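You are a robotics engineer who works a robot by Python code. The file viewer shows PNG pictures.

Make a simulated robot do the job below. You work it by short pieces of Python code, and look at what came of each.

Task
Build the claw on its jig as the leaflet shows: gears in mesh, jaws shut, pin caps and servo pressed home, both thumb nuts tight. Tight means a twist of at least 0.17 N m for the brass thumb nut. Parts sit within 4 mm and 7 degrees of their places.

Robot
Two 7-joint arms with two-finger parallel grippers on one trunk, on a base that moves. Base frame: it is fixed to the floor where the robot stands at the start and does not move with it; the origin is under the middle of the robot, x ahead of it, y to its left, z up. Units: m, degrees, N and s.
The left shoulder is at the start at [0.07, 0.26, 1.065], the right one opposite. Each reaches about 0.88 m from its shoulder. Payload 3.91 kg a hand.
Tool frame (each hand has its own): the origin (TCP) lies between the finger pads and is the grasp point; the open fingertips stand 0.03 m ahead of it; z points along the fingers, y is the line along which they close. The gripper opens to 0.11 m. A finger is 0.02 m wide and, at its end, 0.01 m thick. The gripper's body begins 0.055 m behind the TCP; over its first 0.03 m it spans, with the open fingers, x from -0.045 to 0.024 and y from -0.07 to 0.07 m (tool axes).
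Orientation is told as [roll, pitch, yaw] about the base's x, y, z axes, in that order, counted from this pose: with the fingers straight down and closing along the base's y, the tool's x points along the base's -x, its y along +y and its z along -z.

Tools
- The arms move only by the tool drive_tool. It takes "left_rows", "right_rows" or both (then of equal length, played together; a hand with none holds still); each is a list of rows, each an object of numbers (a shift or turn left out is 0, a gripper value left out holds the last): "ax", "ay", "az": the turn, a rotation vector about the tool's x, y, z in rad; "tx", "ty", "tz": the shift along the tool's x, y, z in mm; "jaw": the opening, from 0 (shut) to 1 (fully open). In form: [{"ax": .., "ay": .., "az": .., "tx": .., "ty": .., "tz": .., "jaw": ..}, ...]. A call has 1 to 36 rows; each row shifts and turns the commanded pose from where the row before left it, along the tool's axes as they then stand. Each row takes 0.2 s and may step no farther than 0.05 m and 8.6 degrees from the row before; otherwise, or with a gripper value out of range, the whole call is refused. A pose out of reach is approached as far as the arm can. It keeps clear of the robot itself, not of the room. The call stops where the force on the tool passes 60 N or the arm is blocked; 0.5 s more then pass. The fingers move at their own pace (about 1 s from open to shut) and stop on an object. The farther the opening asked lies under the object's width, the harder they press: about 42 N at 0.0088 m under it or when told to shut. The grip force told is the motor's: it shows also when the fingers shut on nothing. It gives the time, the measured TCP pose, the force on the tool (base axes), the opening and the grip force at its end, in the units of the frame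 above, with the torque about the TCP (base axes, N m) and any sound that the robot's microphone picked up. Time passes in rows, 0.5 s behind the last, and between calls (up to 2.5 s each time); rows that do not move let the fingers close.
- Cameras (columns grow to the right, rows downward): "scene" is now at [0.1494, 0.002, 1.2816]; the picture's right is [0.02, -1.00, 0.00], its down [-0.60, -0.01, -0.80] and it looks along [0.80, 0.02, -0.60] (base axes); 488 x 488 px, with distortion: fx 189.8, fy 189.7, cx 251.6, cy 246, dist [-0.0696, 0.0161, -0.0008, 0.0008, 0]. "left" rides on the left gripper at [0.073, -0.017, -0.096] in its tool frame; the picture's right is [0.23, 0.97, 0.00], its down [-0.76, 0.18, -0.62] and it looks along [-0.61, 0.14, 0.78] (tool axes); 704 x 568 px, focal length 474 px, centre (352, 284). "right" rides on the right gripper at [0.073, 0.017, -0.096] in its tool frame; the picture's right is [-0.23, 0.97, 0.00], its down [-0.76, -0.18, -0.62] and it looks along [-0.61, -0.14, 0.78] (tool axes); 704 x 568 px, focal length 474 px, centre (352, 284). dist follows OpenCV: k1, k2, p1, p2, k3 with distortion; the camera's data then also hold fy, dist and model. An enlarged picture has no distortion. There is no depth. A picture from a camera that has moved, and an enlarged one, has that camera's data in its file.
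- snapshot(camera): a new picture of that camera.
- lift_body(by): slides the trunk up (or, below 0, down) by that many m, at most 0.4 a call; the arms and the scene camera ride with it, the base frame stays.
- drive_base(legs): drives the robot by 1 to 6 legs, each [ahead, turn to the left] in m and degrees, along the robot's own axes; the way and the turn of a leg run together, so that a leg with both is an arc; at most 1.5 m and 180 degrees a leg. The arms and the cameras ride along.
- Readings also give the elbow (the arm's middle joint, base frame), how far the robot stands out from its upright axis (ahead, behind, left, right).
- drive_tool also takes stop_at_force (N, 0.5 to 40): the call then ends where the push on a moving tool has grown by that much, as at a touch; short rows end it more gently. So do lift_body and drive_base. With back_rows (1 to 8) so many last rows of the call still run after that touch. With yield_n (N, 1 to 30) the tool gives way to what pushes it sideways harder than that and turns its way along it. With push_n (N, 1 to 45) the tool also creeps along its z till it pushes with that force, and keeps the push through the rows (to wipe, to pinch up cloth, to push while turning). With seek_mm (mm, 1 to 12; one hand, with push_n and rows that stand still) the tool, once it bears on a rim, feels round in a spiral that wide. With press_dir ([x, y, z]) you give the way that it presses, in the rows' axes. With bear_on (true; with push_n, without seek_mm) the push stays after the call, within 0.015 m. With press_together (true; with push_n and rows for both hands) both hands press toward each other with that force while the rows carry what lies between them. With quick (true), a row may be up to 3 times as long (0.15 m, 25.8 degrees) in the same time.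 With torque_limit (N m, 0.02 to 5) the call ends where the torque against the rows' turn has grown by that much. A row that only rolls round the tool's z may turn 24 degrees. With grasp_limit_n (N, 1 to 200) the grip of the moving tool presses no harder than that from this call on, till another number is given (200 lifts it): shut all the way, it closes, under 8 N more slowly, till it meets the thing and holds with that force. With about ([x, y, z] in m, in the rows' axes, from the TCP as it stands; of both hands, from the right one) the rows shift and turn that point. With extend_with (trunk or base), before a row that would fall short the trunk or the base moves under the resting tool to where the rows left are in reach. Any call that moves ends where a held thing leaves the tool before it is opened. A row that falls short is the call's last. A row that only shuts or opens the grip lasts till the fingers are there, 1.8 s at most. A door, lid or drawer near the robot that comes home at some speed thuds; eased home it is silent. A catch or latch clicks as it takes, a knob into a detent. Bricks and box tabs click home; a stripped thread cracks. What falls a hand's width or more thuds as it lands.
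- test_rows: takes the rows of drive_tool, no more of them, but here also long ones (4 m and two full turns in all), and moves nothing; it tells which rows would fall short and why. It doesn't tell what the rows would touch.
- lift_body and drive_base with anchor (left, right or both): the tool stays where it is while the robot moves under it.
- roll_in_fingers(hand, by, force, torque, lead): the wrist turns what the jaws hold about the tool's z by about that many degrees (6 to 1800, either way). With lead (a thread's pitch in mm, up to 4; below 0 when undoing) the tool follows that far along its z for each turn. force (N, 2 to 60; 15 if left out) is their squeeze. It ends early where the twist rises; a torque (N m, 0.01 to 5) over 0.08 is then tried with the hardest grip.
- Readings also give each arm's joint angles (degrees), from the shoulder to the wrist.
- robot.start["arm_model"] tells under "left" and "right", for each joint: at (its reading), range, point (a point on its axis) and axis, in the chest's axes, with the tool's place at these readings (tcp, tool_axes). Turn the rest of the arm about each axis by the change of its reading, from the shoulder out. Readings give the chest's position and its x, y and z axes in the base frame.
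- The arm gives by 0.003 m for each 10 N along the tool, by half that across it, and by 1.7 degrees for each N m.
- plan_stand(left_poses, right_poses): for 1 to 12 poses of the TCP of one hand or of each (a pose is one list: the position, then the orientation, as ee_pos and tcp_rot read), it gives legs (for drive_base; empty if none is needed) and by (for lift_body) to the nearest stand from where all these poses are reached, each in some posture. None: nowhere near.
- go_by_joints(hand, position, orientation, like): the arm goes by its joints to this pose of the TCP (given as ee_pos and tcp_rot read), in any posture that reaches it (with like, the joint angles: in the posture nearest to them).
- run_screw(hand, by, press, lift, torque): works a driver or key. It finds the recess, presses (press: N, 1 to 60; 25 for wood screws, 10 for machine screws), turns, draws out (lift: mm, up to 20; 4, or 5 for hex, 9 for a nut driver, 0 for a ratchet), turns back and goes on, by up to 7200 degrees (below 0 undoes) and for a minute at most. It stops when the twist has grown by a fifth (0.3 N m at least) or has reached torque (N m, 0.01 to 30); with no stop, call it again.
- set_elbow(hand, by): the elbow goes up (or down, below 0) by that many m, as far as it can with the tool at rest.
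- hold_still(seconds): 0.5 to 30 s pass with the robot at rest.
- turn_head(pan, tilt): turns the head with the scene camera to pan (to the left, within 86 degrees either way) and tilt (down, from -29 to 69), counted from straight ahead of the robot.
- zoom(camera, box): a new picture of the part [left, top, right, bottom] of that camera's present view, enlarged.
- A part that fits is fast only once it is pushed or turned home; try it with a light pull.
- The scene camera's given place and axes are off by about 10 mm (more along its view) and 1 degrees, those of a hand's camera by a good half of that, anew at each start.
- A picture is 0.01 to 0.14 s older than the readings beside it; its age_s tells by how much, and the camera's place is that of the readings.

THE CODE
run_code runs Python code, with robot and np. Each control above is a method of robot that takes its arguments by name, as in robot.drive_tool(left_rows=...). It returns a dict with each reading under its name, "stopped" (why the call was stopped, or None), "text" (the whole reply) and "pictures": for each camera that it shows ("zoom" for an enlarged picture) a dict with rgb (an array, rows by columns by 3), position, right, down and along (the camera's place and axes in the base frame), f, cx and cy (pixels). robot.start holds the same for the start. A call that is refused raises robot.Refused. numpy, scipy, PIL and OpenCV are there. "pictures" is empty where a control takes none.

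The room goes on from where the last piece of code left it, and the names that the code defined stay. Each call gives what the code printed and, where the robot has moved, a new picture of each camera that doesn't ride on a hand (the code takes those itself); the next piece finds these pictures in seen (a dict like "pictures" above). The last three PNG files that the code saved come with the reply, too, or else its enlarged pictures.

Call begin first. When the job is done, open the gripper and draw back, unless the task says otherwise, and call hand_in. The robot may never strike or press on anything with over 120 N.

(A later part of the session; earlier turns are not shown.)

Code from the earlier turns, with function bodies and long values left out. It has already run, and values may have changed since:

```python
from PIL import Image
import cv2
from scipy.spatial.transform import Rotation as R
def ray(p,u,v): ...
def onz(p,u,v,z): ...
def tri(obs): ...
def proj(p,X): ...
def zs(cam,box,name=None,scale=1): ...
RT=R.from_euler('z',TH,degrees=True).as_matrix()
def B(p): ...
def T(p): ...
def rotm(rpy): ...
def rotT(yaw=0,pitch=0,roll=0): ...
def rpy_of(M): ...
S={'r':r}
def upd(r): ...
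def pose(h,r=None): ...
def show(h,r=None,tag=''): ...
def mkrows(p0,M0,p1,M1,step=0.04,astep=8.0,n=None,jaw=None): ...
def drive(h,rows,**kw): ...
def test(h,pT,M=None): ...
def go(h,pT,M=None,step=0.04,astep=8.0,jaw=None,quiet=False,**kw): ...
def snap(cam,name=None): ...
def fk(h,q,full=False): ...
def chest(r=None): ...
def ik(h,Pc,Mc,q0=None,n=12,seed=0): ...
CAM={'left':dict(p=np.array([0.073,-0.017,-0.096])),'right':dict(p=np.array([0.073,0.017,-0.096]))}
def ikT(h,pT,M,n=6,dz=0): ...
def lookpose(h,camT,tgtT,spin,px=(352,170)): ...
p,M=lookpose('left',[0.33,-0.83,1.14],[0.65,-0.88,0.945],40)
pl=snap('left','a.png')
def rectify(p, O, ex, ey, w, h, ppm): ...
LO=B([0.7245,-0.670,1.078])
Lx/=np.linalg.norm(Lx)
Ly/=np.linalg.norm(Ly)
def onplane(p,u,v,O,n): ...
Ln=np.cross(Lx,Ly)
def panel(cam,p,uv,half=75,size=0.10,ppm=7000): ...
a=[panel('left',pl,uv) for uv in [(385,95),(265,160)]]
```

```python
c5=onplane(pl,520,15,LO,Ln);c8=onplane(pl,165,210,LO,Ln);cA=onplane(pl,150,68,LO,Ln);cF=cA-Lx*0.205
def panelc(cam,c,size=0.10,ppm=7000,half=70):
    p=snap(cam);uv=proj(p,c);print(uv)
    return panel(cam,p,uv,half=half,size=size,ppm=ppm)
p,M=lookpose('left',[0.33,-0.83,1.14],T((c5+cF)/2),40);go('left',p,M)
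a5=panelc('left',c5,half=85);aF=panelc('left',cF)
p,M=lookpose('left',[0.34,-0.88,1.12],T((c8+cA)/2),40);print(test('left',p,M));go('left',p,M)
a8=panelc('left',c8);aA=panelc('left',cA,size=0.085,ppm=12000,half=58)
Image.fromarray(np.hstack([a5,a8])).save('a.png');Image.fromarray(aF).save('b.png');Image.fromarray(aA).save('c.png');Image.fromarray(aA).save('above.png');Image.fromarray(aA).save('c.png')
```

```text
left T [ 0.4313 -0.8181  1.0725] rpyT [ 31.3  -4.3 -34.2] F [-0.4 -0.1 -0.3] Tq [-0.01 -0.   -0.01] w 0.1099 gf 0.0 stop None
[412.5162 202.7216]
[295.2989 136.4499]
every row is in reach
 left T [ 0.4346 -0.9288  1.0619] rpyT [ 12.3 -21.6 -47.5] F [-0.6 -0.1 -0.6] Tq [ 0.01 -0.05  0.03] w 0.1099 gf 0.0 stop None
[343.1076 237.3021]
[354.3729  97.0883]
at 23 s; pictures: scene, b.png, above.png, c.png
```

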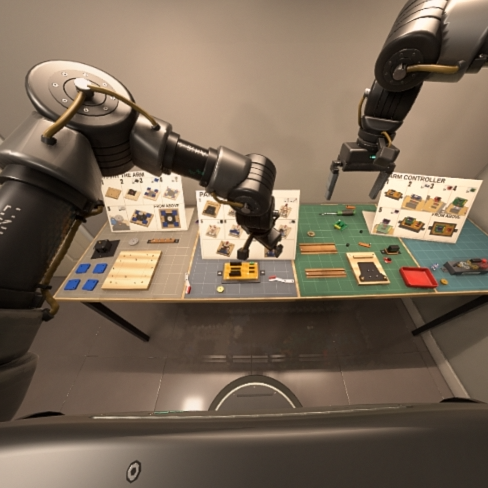

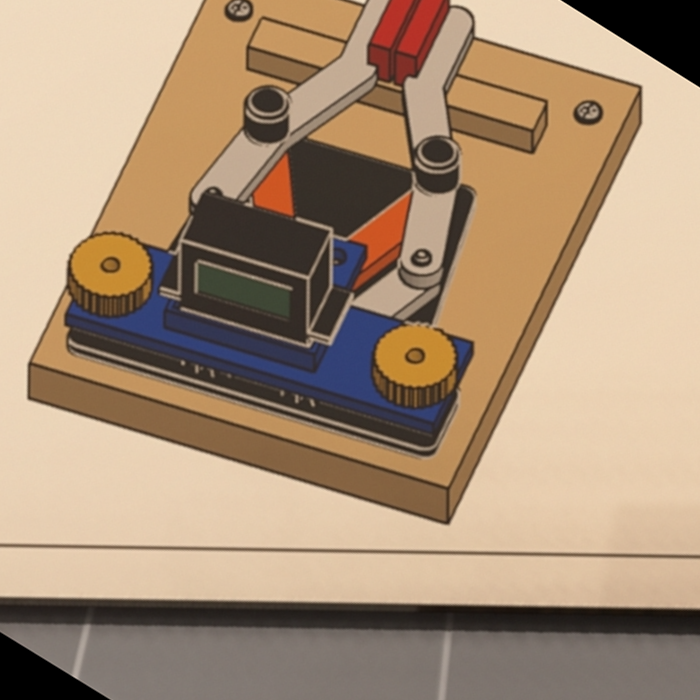

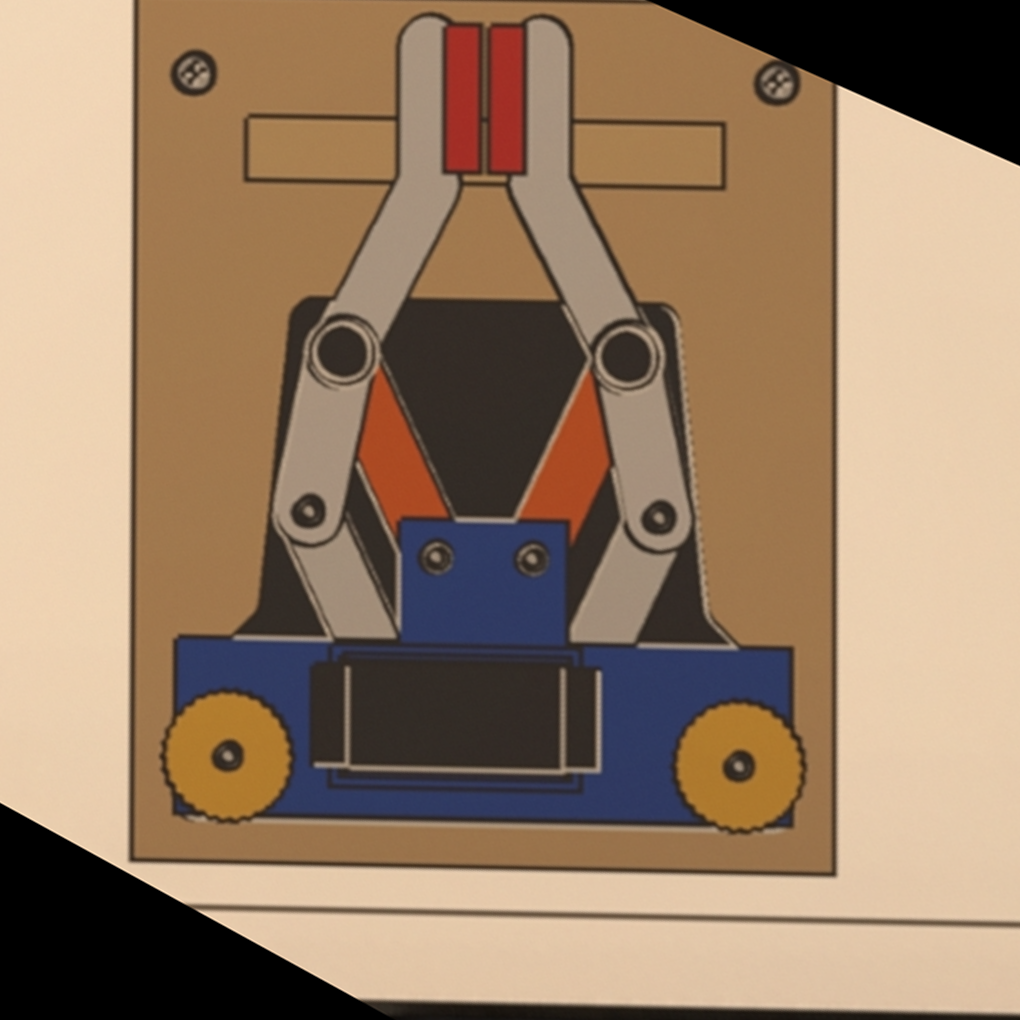

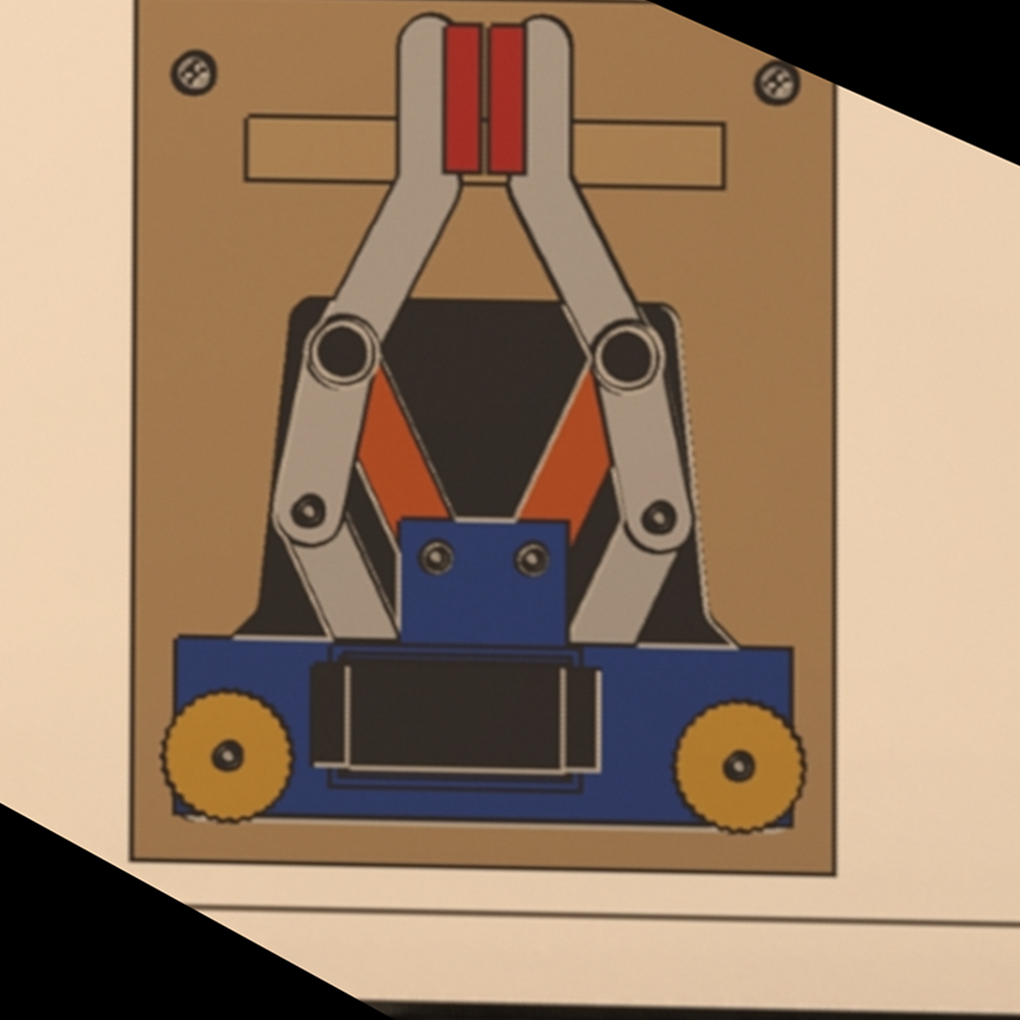

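View /workdir/runs/start0/a.png

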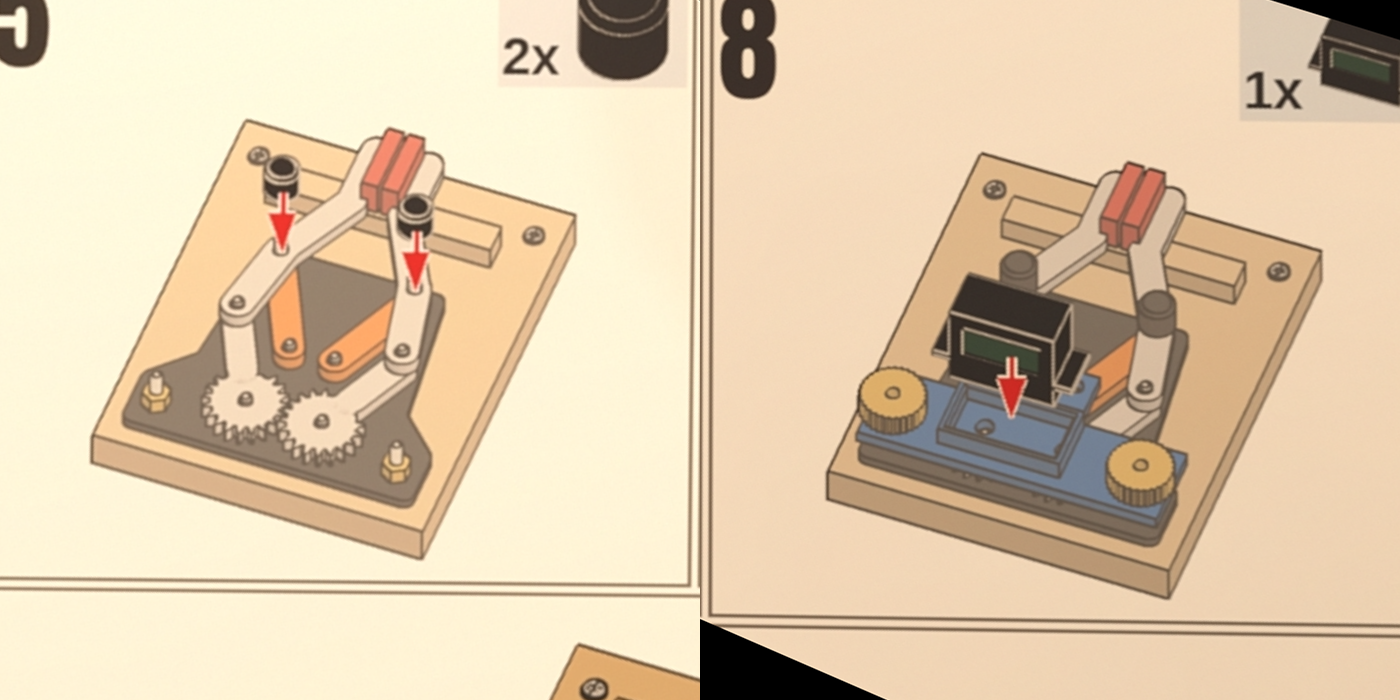

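```python
print(test('left',[0.45,-0.70,1.25],rotT(-60)))
go('left',[0.45,-0.70,1.25],rotT(-60))
print(S['r']['left_joint angles'])
r=upd(robot.lift_body(by=0.10))
r=upd(robot.drive_base(legs=[[0.15,0]]));print(r['text'])
r=upd(robot.turn_head(pan=0,tilt=42))
```

```text
every row is in reach
 left T [ 0.4495 -0.7004  1.249 ] rpyT [ -0.3  -0.2 -60.2] F [0.6 0.2 0.9] Tq [ 0.01 -0.01  0.  ] w 0.1099 gf 0.0 stop None
[134.9, 15.5, -126.5, 88.4, -69.4, 43.6, 96.5]
clock: 29.1
left_ee_pos: [0.9181, -0.0805, 1.3477]
left_tcp_rot: [-0.2, -0.1, -15.7]
left_wrist_force: [0.3, -0.3, 0.0]
left_torque: [0.02, 0.0, 0.01]
left_width: 0.1099
left_finger_force: 0.1
left_joint angles: [135.2, 15.3, -127.2, 88.7, -68.7, 43.8, 97.0]
left_elbow: [0.6648, -0.122, 1.6335]
right_ee_pos: [1.2352, -0.4058, 1.3301]
right_tcp_rot: [-0.1, 0.1, 44.7]
right_wrist_force: [-0.5, -0.8, 0.2]
right_torque: [0.0, 0.02, -0.01]
right_width: 0.1098
right_finger_force: 0.1
right_joint angles: [128.4, 27.7, -116.5, 89.6, -83.9, 33.4, 145.8]
right_elbow: [1.1954, -0.6506, 1.5879]
trunk travel left (down, up): [-0.894, 0.046]
robot x, y, heading: [0.6581, -0.6054, 44.6]
stands out: [0.621, 0.284, 0.415, 0.492]
chest position: [0.6579, -0.6022, 1.3833]
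chest axes: [[0.7121, 0.7021, -0.0019], [-0.7021, 0.7121, 0.0001], [0.0014, 0.0013, 1.0]]
head pan, tilt: [-0.1, 48.0]
at 30 s; pictures: scene
```

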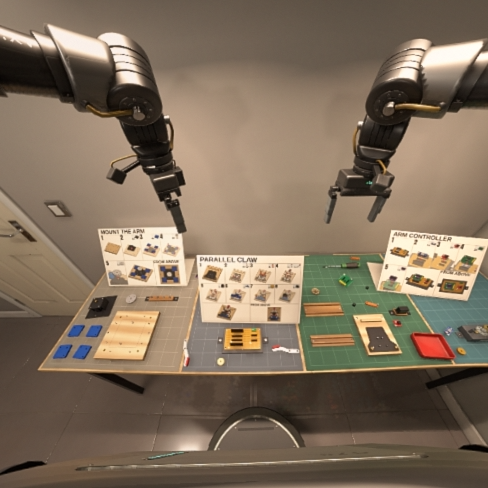

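```python
print(test('left',[0.72,-0.66,1.25],rotT(-70)))
go('left',[0.72,-0.66,1.25],rotT(-70))
pl=snap('left','a.png')
```

```text
every row is in reach
 left T [ 0.7197 -0.6637  1.2489] rpyT [ -0.1   0.  -70. ] F [ 0.6 -0.3  0.6] Tq [-0.02  0.01 -0.02] w 0.1099 gf 0.0 stop None
at 33 s; pictures: scene, a.png
```

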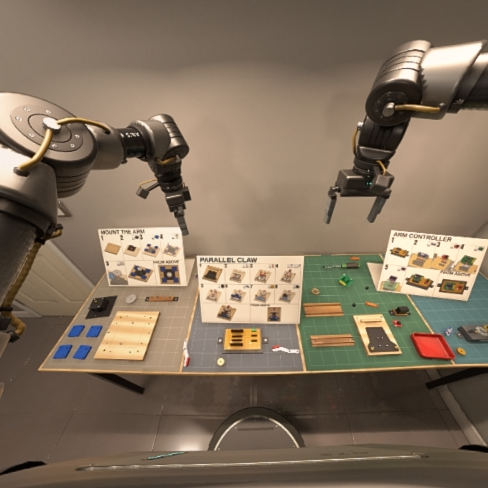

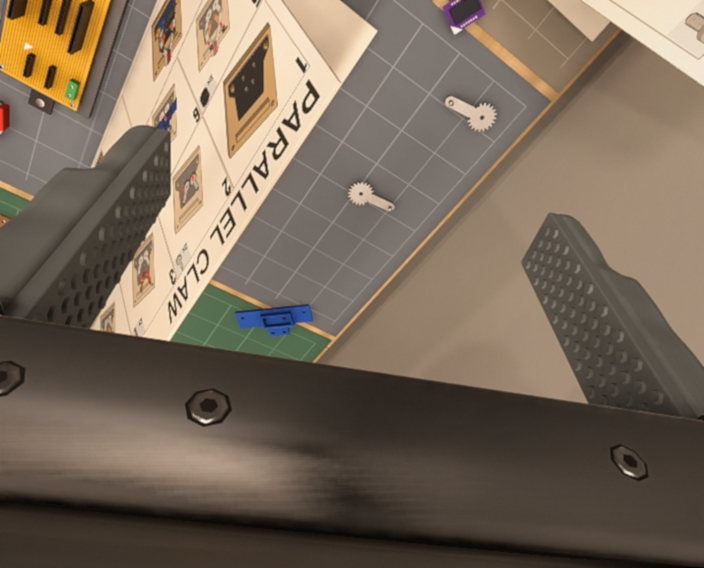

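```python
for n,uv in [('g1',(482,117)),('g1pin',(450,101)),('g2',(361,193)),('g2pin',(390,207)),('cover',(275,317)),('faredge',(450,215)),('leafback',(377,32)),('purple',(465,12))]:
    print(n,T(onz(pl,*uv,0.815)))
zs('left',[410,55,530,175],'a.png');zs('left',[310,135,430,255],'b.png');zs('left',[215,255,335,375],'c.png')
c,C=chest();print(T(c))
for pT,yw in [([0.92,-0.70,0.84],-60),([0.92,-0.85,0.84],-60),([0.92,-1.15,0.84],-90)]:
    print(robot.plan_stand(left_poses=[list(B(pT))+list(rpy_of(rotT(yw)))])['text'])
```

```text
g1 [ 0.9013 -0.6754  0.815 ]
g1pin [ 0.86   -0.6815  0.815 ]
g2 [ 0.8404 -0.8274  0.815 ]
g2pin [ 0.8821 -0.8236  0.815 ]
cover [ 0.847  -1.0718  0.815 ]
faredge [ 0.9532 -0.791   0.815 ]
leafback [ 0.7543 -0.6695  0.815 ]
purple [ 0.8165 -0.608   0.815 ]
[ 0.0484 -0.8909  1.3851]
legs: [[0.3, 0.0]]
by: -0.2
legs: [[0.0, -14.0], [0.3092, 0.0], [0.0, 14.0]]
by: -0.2
legs: [[0.0, -45.0], [0.4243, 0.0], [0.0, 45.0]]
by: -0.3
at 33 s; pictures: scene, a.png, b.png, c.png
```

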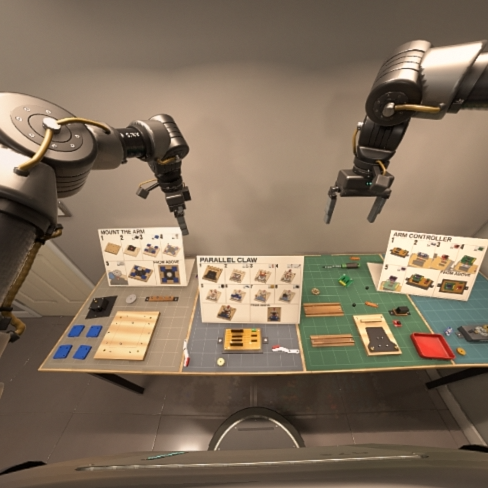

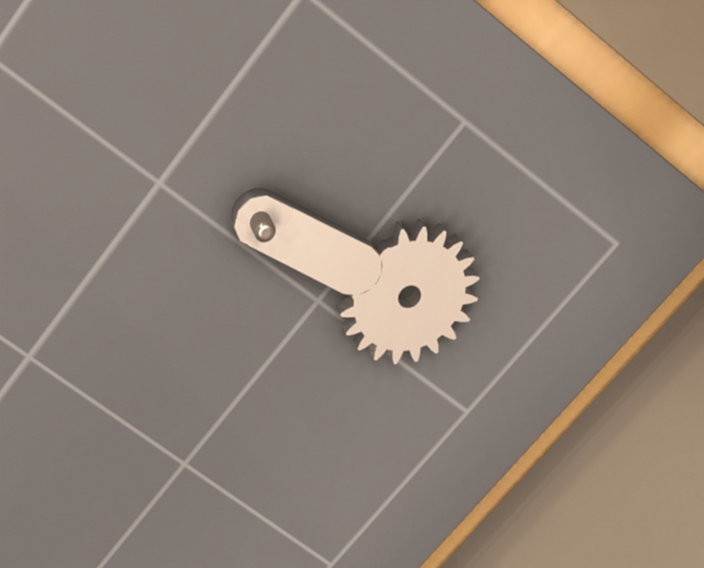

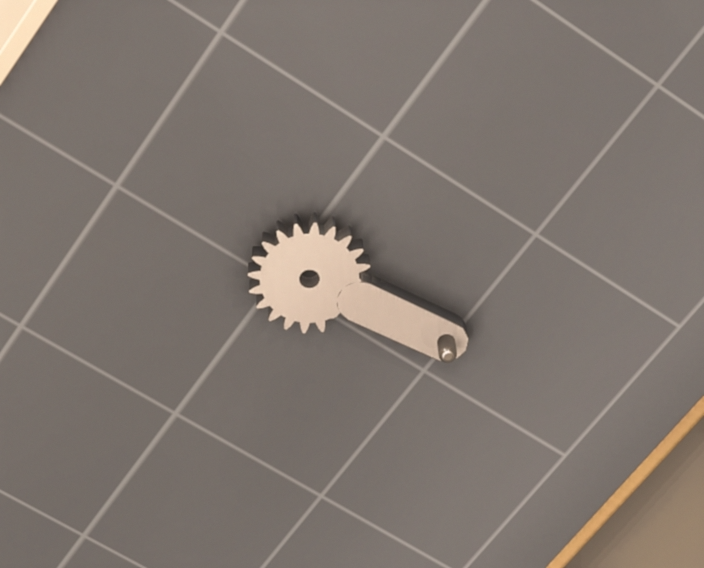

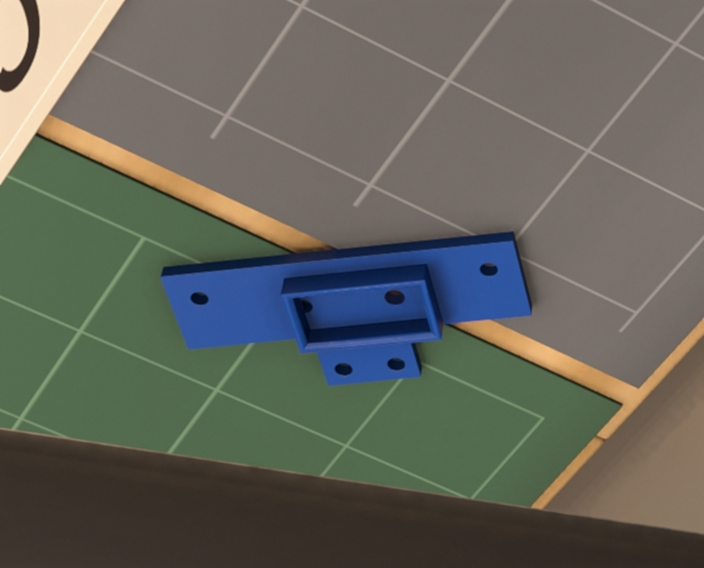

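```python
M=rotT(-179,0,0)
go('left',[0.55,-0.62,1.25],rotT(-120))
M=R.from_rotvec(B([0,1,0])*np.radians(25)).as_matrix()@rotT(-160)
print(test('left',[0.50,-0.62,1.25],M))
go('left',[0.50,-0.62,1.25],M)
pb=snap('left','a.png');print(S['r']['left_joint angles'])
```

```text
left T [ 0.548  -0.6184  1.2507] rpyT [   0.3    0.3 -120. ] F [-0.9 -0.6 -0.6] Tq [ 0.01  0.01 -0.02] w 0.1099 gf 0.1 stop None
every row is in reach
 left T [ 0.5029 -0.6196  1.2493] rpyT [  -8.9  -23.9 -158.2] F [ 0.6 -0.8  0.9] Tq [-0.    0.03  0.  ] w 0.1099 gf 0.0 stop None
[126.3, 25.2, -132.3, 100.1, -73.2, 51.1, -8.9]
at 36 s; pictures: scene, a.png
```

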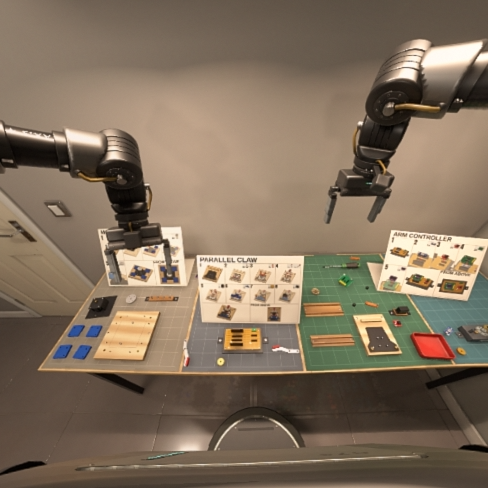

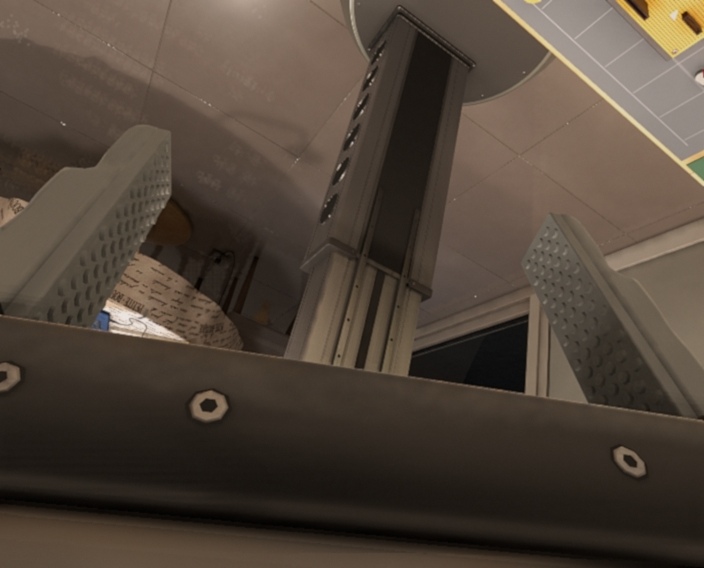

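```python
M=R.from_rotvec(B([0.45,1,0])/1.1*np.radians(58)).as_matrix()@rotT(-155)
print(test('left',[0.48,-0.55,1.25],M))
go('left',[0.48,-0.55,1.25],M)
pb2=snap('left','a.png');print(S['r']['left_joint angles'])
```

```text
left hand would fall short: row 3, 4, 5 (row 3: joint 3, 5 at its end (1 is at the shoulder); short by 0.01 m and 5.0 degrees; another posture of the arm reaches the last pose; with extend_with the robot looks for a place from which the rows are in reach)
 left T [ 0.4905 -0.5875  1.2498] rpyT [ -27.5  -29.6 -150.1] F [0.3 0.9 0. ] Tq [ 0.   -0.04  0.02] w 0.1099 gf 0.0 stop None
[125.0, 12.7, -147.2, 92.3, -82.6, 61.2, -23.6]
at 37 s; pictures: scene, a.png
```

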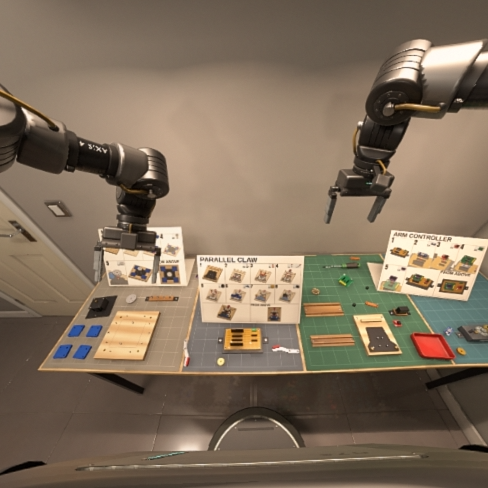

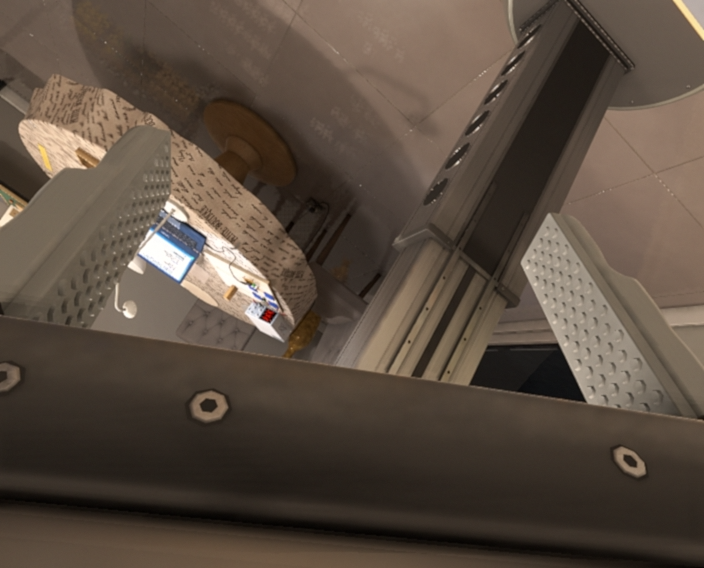

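```python
for a,b in [((330,243),(432,227)),((432,293),(518,300)),((476,67),(636,68))]:
    X,e=tri([(pb,*a),(pb2,*b)]);print(T(X),e)
# symmetric pair solve
def sym(p,a,b,yc=-0.891):
    o,d1=ray(p,*a);o,d2=ray(p,*b);o=T(o);d1=T(d1);d2=T(d2)
    A=np.array([[d1[0],-d2[0]],[d1[2],-d2[2]],[d1[1],d2[1]]]);s=np.linalg.lstsq(A,np.array([0,0,2*yc-2*o[1]]),rcond=None)[0]
    return o+d1*s[0],o+d2*s[1]
print(sym(pb,(330,243),(432,293)),sym(pb,(400,7),(476,67)))
go('left',[0.55,-0.62,1.27],rotT(-90))
for h,rob,cz,pT,yw in [('left',[0.25,-0.95],1.3,[0.88,-0.68,0.84],-170),('left',[0.25,-1.05],1.3,[0.86,-0.825,0.84],-180),('left',[0.22,-1.05],1.2,[0.86,-0.825,0.84],-180),('left',[0.25,-1.05],1.4,[0.86,-0.825,0.84],-180)]:
    Pc=np.array(pT)-np.array(rob+[cz])
    for m,q,e in ik(h,Pc,rotm([0,0,yw]),n=6):
        pts=fk(h,q,True)[2]
        print(rob,cz,round(m),np.round(q),[np.round(p+np.array(rob+[cz]),2) for p in pts[3:6]])
```

```text
[-0.1008 -0.8148  0.8308] [0.002415856136797583, 0.002415856136797378]
[-0.2914 -1.1808  0.6944] [0.0019962702369798312, 0.0019962702369798182]
[-0.1651 -1.1139 -0.0389] [0.0005975203745263867, 0.0005975203745263592]
(array([-0.0189, -0.7862,  0.8892]), array([-0.0151, -0.9958,  0.8836])) (array([-0.0127, -0.7742,  0.2276]), array([-0.0139, -1.0078,  0.2282]))
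 left T [ 0.55   -0.6214  1.2696] rpyT [ -0.2  -0.2 -90. ] F [-0.1 -0.   0.3] Tq [ 0.02 -0.02  0.01] w 0.1099 gf 0.1 stop None
[0.25, -0.95] 1.3 15 [ 73.  17. -99.  43. -69.  -1. -53.] [array([ 0.67, -0.61,  1.19]), array([ 0.88, -0.68,  1.11]), array([ 0.88, -0.68,  1.03])]
[0.25, -1.05] 1.3 21 [  78.   16. -111.   56.  -63.    3.  -47.] [array([ 0.68, -0.71,  1.21]), array([ 0.86, -0.83,  1.11]), array([ 0.86, -0.82,  1.03])]
[0.22, -1.05] 1.2 17 [  90.   15. -117.   59.  -67.   13.  -44.] [array([ 0.66, -0.72,  1.19]), array([ 0.85, -0.84,  1.11]), array([ 0.86, -0.82,  1.03])]
[0.25, -1.05] 1.4 24 [  65.    4. -117.   26.  -55.   12.  -59.] [array([ 0.66, -0.79,  1.23]), array([ 0.85, -0.84,  1.11]), array([ 0.86, -0.82,  1.03])]
[0.25, -1.05] 1.4 23 [  49.    7.  -32.   25.  -55.  -55. -113.] [array([ 0.62, -0.76,  1.17]), array([ 0.83, -0.77,  1.07]), array([ 0.86, -0.82,  1.03])]
[0.25, -1.05] 1.4 13 [ 64. -10. 110.  23.  57.  10.  69.] [array([ 0.66, -0.83,  1.23]), array([ 0.86, -0.81,  1.11]), array([ 0.86, -0.82,  1.03])]
at 41 s; pictures: scene
```

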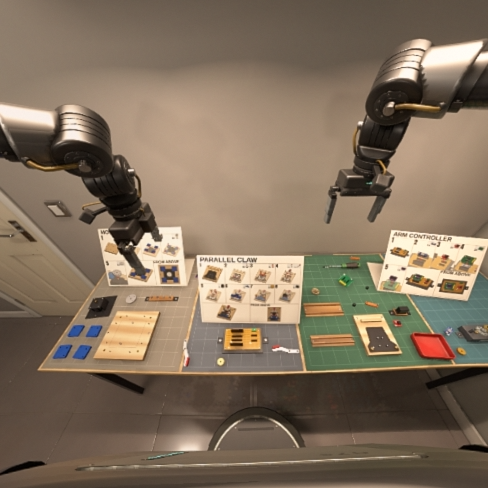

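```python
print(test('left',[0.50,-0.55,1.36],rotT(-90)))
go('left',[0.50,-0.55,1.36],rotT(-90))
for cz in [1.15,1.25,1.35]:
  for yw in [-30,0,30,90,180]:
    Pc=np.array([0.50,-1.40,0.865])-np.array([0.048,-0.891,cz])
    o=ik('right',Pc,rotm([0,0,yw]),S['r']['right_joint angles'],n=1)
    print(cz,yw,[(round(m),np.round(q)) for m,q,e in o])
r=upd(robot.lift_body(by=-0.13))
print(test('right',[0.48,-1.40,1.0],rotT(0)))
go('right',[0.48,-1.40,1.0],rotT(0))
upd(robot.turn_head(pan=-45,tilt=50))
pr=snap('right','a.png');print(S['r']['right_joint angles'],T(chest()[0]))
```

```text
every row is in reach
 left T [ 0.499  -0.5485  1.3601] rpyT [  0.    0.1 -90.1] F [-0.2  0.4  0.1] Tq [-0.03  0.01  0.01] w 0.1099 gf 0.0 stop None
1.15 -30 [(9, array([ 108.,   66., -121.,  101.,  -75.,    5.,  153.]))]
1.15 0 [(10, array([ 109.,   66., -123.,  101.,  -74.,    5.,  123.]))]
1.15 30 [(10, array([ 110.,   66., -123.,  101.,  -74.,    5.,   93.]))]
1.15 90 [(10, array([ 110.,   66., -123.,  101.,  -74.,    5.,   33.]))]
1.15 180 [(10, array([ 110.,   66., -123.,  101.,  -74.,    5.,  -57.]))]
1.25 -30 [(16, array([  83.,   65., -106.,   93.,  -68.,   -4.,  148.]))]
1.25 0 [(17, array([  85.,   65., -109.,   94.,  -67.,   -3.,  118.]))]
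1.25 30 [(17, array([  86.,   65., -110.,   94.,  -67.,   -3.,   88.]))]
1.25 90 [(17, array([  86.,   65., -110.,   94.,  -67.,   -3.,   28.]))]
1.25 180 [(17, array([  86.,   65., -110.,   94.,  -67.,   -3.,  -62.]))]
1.35 -30 [(22, array([ 60.,  60., -89.,  80., -62., -10., 138.]))]
1.35 0 [(24, array([ 63.,  60., -95.,  81., -60.,  -9., 109.]))]
1.35 30 [(25, array([ 64.,  60., -97.,  81., -59.,  -8.,  79.]))]
1.35 90 [(25, array([ 65.,  60., -97.,  81., -59.,  -8.,  20.]))]
1.35 180 [(25, array([ 65.,  60., -97.,  81., -59.,  -8., -70.]))]
every row is in reach
 right T [ 0.4798 -1.4027  0.9988] rpyT [ 0.3  0.  -0.1] F [ 0.6  0.1 -0.3] Tq [-0.    0.03  0.  ] w 0.1098 gf 0.1 stop None
[123.5, 68.0, -134.3, 106.9, -74.3, 7.9, 125.7] [ 0.0468 -0.8913  1.2523]
at 48 s; pictures: scene, a.png
```

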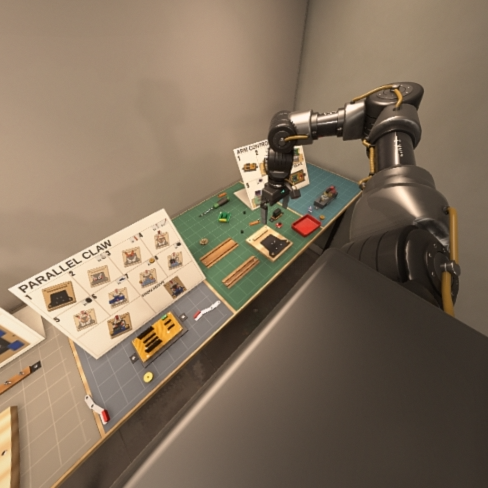

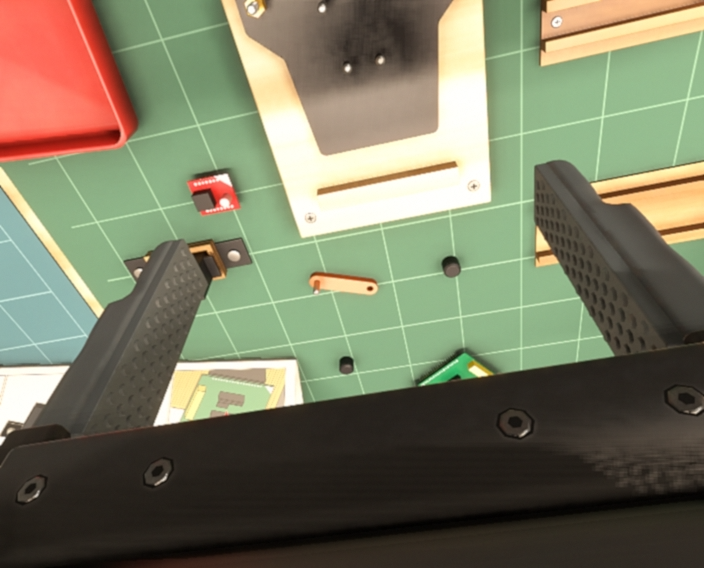

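```python
def view(h):
    r=upd(robot.snapshot(camera=h));p=dict(r['pictures'][h]);
    p['P'],p['M']=pose(h);p['q']=np.array(S['r'][h+'_joint angles']);p['h']=h
    return p
rs=robot.snapshot(camera='right');print(rs.keys())
VR=[]
def tiltM(yaw,ty=0,tx=0): return rotT(yaw)@R.from_euler('yx',[ty,tx],degrees=True).as_matrix()
plan=[([0.43,-1.40,0.98],0,0,0),([0.44,-1.37,0.92],-20,0,0),([0.56,-1.40,0.93],0,0,0),([0.56,-1.40,1.0],20,15,0),([0.50,-1.43,1.0],45,0,10),([0.52,-1.42,0.94],90,0,0),([0.58,-1.42,1.02],90,15,0),([0.56,-1.38,0.97],135,0,-10),([0.57,-1.36,0.93],180,0,0),([0.58,-1.38,1.02],180,10,0),([0.55,-1.36,0.98],225,0,0),([0.55,-1.34,0.95],265,0,0)]
for pT,yw,ty,tx in plan:
    t=test('right',pT,tiltM(yw,ty,tx))
    if 'every row' not in t: print(pT,yw,t);continue
    go('right',pT,tiltM(yw,ty,tx));upd(robot.hold_still(seconds=0.5));VR.append(view('right'))
ims=[cv2.resize(v['rgb'],(352,284)) for v in VR]
while len(ims)%4: ims.append(ims[0]*0)
Image.fromarray(np.vstack([np.hstack(ims[i:i+4]) for i in range(0,len(ims),4)])).save('a.png')
for v in VR: print(v['M'].T@(v['position']-v['P']))
```

```text
dict_keys(['stopped', 'text', 'taken', 'pictures'])
 right T [ 0.4306 -1.3966  0.9795] rpyT [ 0.1 -0.3  0.3] F [-0.6  0.3 -0.1] Tq [-0.01  0.02  0.02] w 0.1098 gf 0.0 stop None
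 right T [ 0.4398 -1.3722  0.9201] rpyT [ -0.3   0.1 -20.2] F [-0.3  0.4 -0.5] Tq [-0.06 -0.    0.01] w 0.1098 gf 0.1 stop None
 right T [ 0.5582 -1.4001  0.9292] rpyT [ 0.3 -0.1 -0.3] F [-0.4  0.2 -0.5] Tq [-0.04  0.01  0.  ] w 0.1098 gf 0.0 stop None
 right T [ 0.5621 -1.4     1.001 ] rpyT [-0.1 15.1 20.1] F [0.1 0.5 0.4] Tq [-0.01  0.02  0.03] w 0.1098 gf 0.0 stop None
 right T [ 0.4997 -1.4313  0.9988] rpyT [-10.1   0.1  45. ] F [-0.2 -1.1  0.1] Tq [-0.01  0.03 -0.02] w 0.1098 gf 0.0 stop None
 right T [ 0.5202 -1.4175  0.9405] rpyT [ 0.2 -0.3 90.3] F [ 0.9 -1.   0. ] Tq [-0.01 -0.    0.02] w 0.1098 gf 0.1 stop None
 right T [ 0.5817 -1.42    1.02  ] rpyT [ 0.4 15.  89.9] F [-0.1  0.2  0.1] Tq [0.   0.   0.01] w 0.1098 gf 0.0 stop None
 right T [ 0.5585 -1.3814  0.9683] rpyT [  9.9   0.2 135.1] F [0.  0.  0.5] Tq [-0.01  0.03  0.03] w 0.1098 gf 0.1 stop None
 right T [ 0.5724 -1.3598  0.9301] rpyT [   0.2    0.  -179.8] F [-0.5 -0.4  0.3] Tq [0.01 0.02 0.01] w 0.1098 gf 0.0 stop None
 right T [ 0.577  -1.3789  1.0211] rpyT [  -0.1   10.1 -180. ] F [-0.4  0.7  0. ] Tq [0.01 0.06 0.  ] w 0.1098 gf 0.0 stop None
 right T [ 0.5515 -1.3609  0.9775] rpyT [  -0.2   -0.1 -135.1] F [ 0.2 -0.6 -0.7] Tq [-0.01  0.05 -0.04] w 0.1098 gf 0.1 stop None
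 right T [ 0.5504 -1.3393  0.9509] rpyT [  0.2  -0.1 -94.9] F [ 0.3  0.4 -1.1] Tq [0.01 0.01 0.03] w 0.1098 gf 0.1 stop None
[ 0.0739  0.0161 -0.096 ]
[ 0.0734  0.0181 -0.0956]
[ 0.0721  0.0166 -0.0969]
[ 0.0724  0.0167 -0.0936]
[ 0.0724  0.0174 -0.0946]
[ 0.0745  0.0157 -0.0963]
[ 0.0731  0.0171 -0.0944]
[ 0.0726  0.0158 -0.0965]
[ 0.072   0.0178 -0.095 ]
[ 0.0726  0.0185 -0.0946]
[ 0.0719  0.0161 -0.0963]
[ 0.0721  0.0163 -0.0954]
at 72 s; pictures: scene, a.png
```

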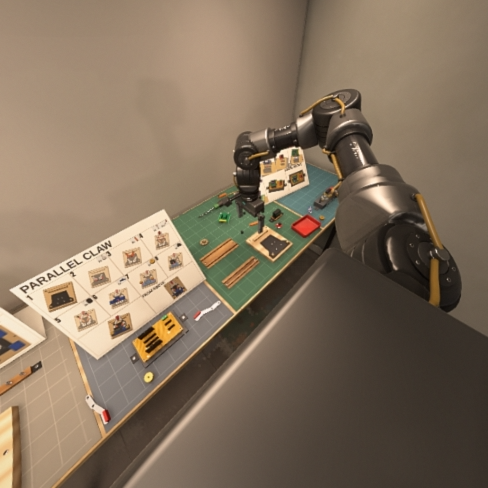

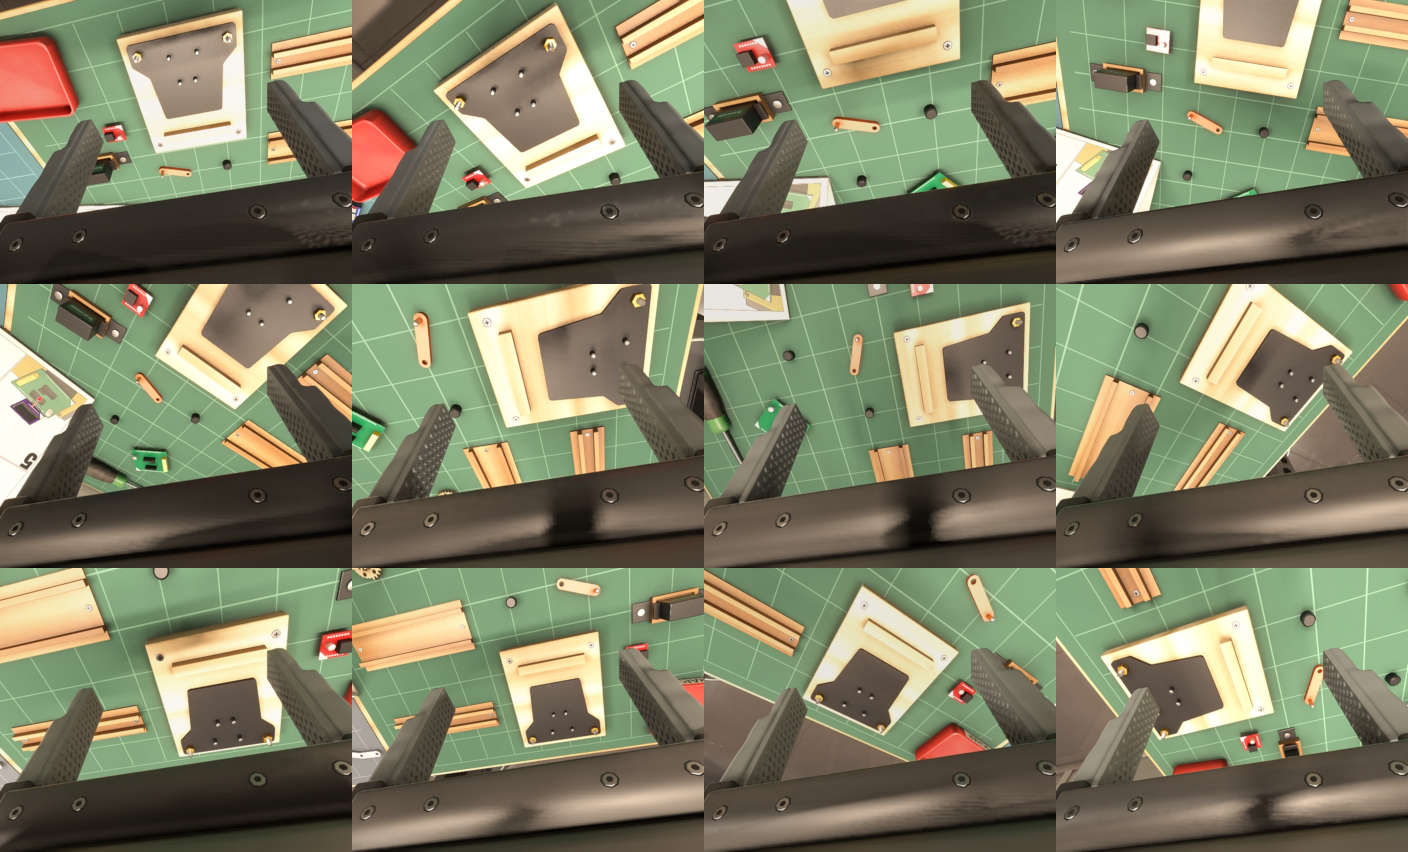

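```python
def topview(p,cx,cy,z,w,h,ppm):
    # picture up = +x of table frame, right = -y
    return rectify(p,B([cx+h/2,cy+w/2,z]),B([0,-1,0]),B([-1,0,0]),w,h,ppm)
def topxy(u,v,cx,cy,w,h,ppm): return np.array([cx+h/2-v/ppm,cy+w/2-u/ppm])
def pix(p,X):  # continuous pixel coordinates (edge based)
    return proj(p,X)
def crossings(p,cx=0.6,cy=-1.38,z=0.812,w=0.6,h=0.6,ppm=2500,col='green'):
    im=topview(p,cx,cy,z,w,h,ppm).astype(np.float32)
    bl=cv2.medianBlur(im.astype(np.uint8),15).astype(np.float32)
    if col=='green': g=((bl[...,1]>bl[...,0]*1.08)&(bl[...,1]>bl[...,2]*1.08)&(bl[...,1]>70))
    else: g=(bl.max(2)-bl.min(2)<25)&(bl[...,1]>85)
    g=cv2.erode(g.astype(np.uint8),np.ones((35,35),np.uint8))>0
    d=(im-bl).mean(2)
    dv=cv2.GaussianBlur(cv2.blur(d,(1,31)),(0,0),1.0);dh=cv2.GaussianBlur(cv2.blur(d,(31,1)),(0,0),1.0)
    sc=np.minimum(dv,dh)*g
    mx=cv2.dilate(sc,np.ones((41,41),np.uint8));out=[]
    for v,u in zip(*np.nonzero((sc==mx)&(sc>5))):
        if u<20 or v<20 or u>d.shape[1]-21 or v>d.shape[0]-21: continue
        a=np.clip(np.r_[d[v-16:v-4,u-5:u+6],d[v+5:v+17,u-5:u+6]].mean(0),0,None)**2;b=np.clip(np.c_[d[v-5:v+6,u-16:u-4],d[v-5:v+6,u+5:u+17]].mean(1),0,None)**2
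        uu=u+(a@np.arange(-5,6))/a.sum();vv=v+(b@np.arange(-5,6))/b.sum()
        xy=topxy(uu,vv,cx,cy,w,h,ppm);out.append(np.r_[xy,pix(p,B([*xy,z]))])
    return np.array(out),im
for i,v in enumerate(VR):
    v['cr'],im=crossings(v)
    print(i,len(v['cr']),np.round(np.median(v['cr'][:,0]%0.05),4),np.round(np.median(v['cr'][:,1]%0.05),4))
    if i in(0,9): Image.fromarray(im.astype(np.uint8)).resize((900,900)).save('ab'[i>0]+'.png')
print(VR[0]['cr']);print(VR[9]['cr'])
```

```text
code21:21: RuntimeWarning: invalid value encountered in scalar divide
  uu=u+(a@np.arange(-5,6))/a.sum();vv=v+(b@np.arange(-5,6))/b.sum()
0 42 0.0294 nan
1 17 nan nan
2 34 0.0278 nan
3 66 nan nan
4 55 0.0265 nan
5 55 0.0284 nan
6 63 0.0276 nan
7 30 0.0325 0.0415
8 24 0.0301 0.0372
9 43 0.0315 nan
10 24 0.0292 0.031
11 46 nan nan
[[  0.6751  -1.2633 580.3047 355.1717]
 [  0.6747  -1.3106 520.5552 363.6747]
 [  0.6744  -1.3581 462.5025 371.9214]
 [  0.6741  -1.4056 406.2053 379.9318]
 [  0.6737  -1.4532 351.4544 387.7272]
 [  0.6733  -1.501  298.2801 395.2366]
 [  0.673   -1.5488 246.5617 402.5958]
 [  0.6594  -1.4053 403.8342 368.6764]
 [  0.6552  -1.3104 520.7442 347.5038]
 [  0.6488  -1.263  583.1618 332.4909]
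 [  0.6476  -1.4052 401.8093 359.2025]
 [  0.6463  -1.3577 460.2411 349.0933]
 [  0.6268      nan      nan      nan]
 [  0.6269  -1.31   521.2183 322.1897]
 [  0.6267  -1.3293 495.4542 326.1193]
 [  0.6261  -1.4048 397.9628 340.9968]
 [  0.6253  -1.5001 282.198  358.6643]
 [  0.6045  -1.4045 393.804  321.3916]
 [  0.5963  -1.4996 271.2537 333.7426]
 [  0.5958  -1.4519 330.5104 323.3718]
 [  0.5968  -1.4043 392.2988 314.0542]
 [  0.595   -1.3096 521.6469 290.5744]
 [  0.59    -1.3569 454.993  296.6044]
 [  0.5792  -1.3094 521.7759 273.5631]
 [  0.5775  -1.4804 287.5433 312.1901]
 [  0.5774  -1.4936 270.685  314.9782]
 [  0.5543  -1.2149 672.7821 217.5969]
 [  0.5323  -1.2147 680.0586 187.0889]
 [  0.5313  -1.3088 522.6758 215.3729]
 [  0.5321  -1.2373 641.0234 194.0773]
 [  0.5296  -1.4755 273.0645 260.1907]
 [  0.5283  -1.5938 115.3157 288.5407]
 [  0.5282  -1.6106  94.1145 292.4257]
 [  0.4839  -1.3082 523.6769 145.3453]
 [  0.4815  -1.5111 195.0806 210.1863]
 [  0.4817  -1.4975 215.2312 206.2172]
 [  0.4819  -1.48   241.5709 201.0041]
 [  0.4372  -1.2606 620.4998  38.0389]
 [  0.4366  -1.3076 524.8483  58.9967]
 [  0.4341  -1.4966 183.4346 133.801 ]
 [  0.3874  -1.4485 232.329   22.3068]
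 [  0.3867  -1.4959 143.8783  44.1108]]
[[  0.6747  -1.1854  16.3243  34.5628]
 [  0.6739  -1.2368  93.133   14.1611]
 [  0.6254  -1.3092 235.8263  72.4873]
 [  0.6243  -1.384  354.6361  44.2963]
 [  0.6249  -1.3403 284.2568  60.9987]
 [  0.624   -1.4042 388.1988  36.305 ]
 [  0.6108  -1.3089 243.1942  97.1703]
 [  0.6099  -1.404  392.2658  62.1219]
 [  0.5948  -1.3087 250.9795 123.1539]
 [  0.5913  -1.4037 397.3578  94.5318]
 [  0.5911  -1.3562 323.5155 112.2236]
 [  0.5778  -1.3084 258.8043 149.303 ]
 [  0.5771  -1.356  328.6064 134.3967]
 [  0.5765  -1.4035 401.1751 118.9234]
 [  0.5758  -1.451  476.9029 102.7419]
 [  0.5753      nan      nan      nan]
 [  0.5757  -1.4608 492.9972  99.348 ]
 [  0.532   -1.1418  69.6155 256.7958]
 [  0.5315  -1.1808 116.4088 247.7927]
 [  0.5322  -1.1163  39.7252 262.6466]
 [  0.5318  -1.1512  80.7311 254.6561]
 [  0.5317  -1.1642  96.3581 251.6711]
 [  0.532   -1.1331  59.3146 258.8194]
 [  0.5304  -1.2599 215.8821 228.6143]
 [  0.5313  -1.1935 132.0144 244.8116]
 [  0.5298  -1.3076 278.9301 216.4486]
 [  0.5268  -1.5451 633.1774 148.1838]
 [  0.5266  -1.5584 655.3093 143.9262]
 [  0.5265  -1.5671 669.8702 141.1291]
 [  0.508   -1.5449 631.4299 176.5146]
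 [  0.4843  -1.1153  69.7321 314.8254]
 [  0.4821  -1.3068 296.5066 275.1252]
 [  0.4353  -1.2103 200.8461 344.755 ]
 [  0.4347  -1.2583 255.5661 336.0379]
 [  0.4342  -1.3061 312.0527 327.0504]
 [  0.432   -1.4966 558.0536 287.9047]
 [  0.3871  -1.2096 220.2783 388.7723]
 [  0.3867  -1.2575 272.3501 381.1699]
 [  0.3862  -1.3054 326.0328 373.3634]
 [  0.3857  -1.3532 381.4421 365.326 ]
 [  0.3851  -1.4008 438.5493 357.0361]
 [  0.3847  -1.4486 497.7259 348.4205]
 [  0.3842  -1.4961 558.6963 339.5749]]
at 72 s; pictures: a.png, b.png
```

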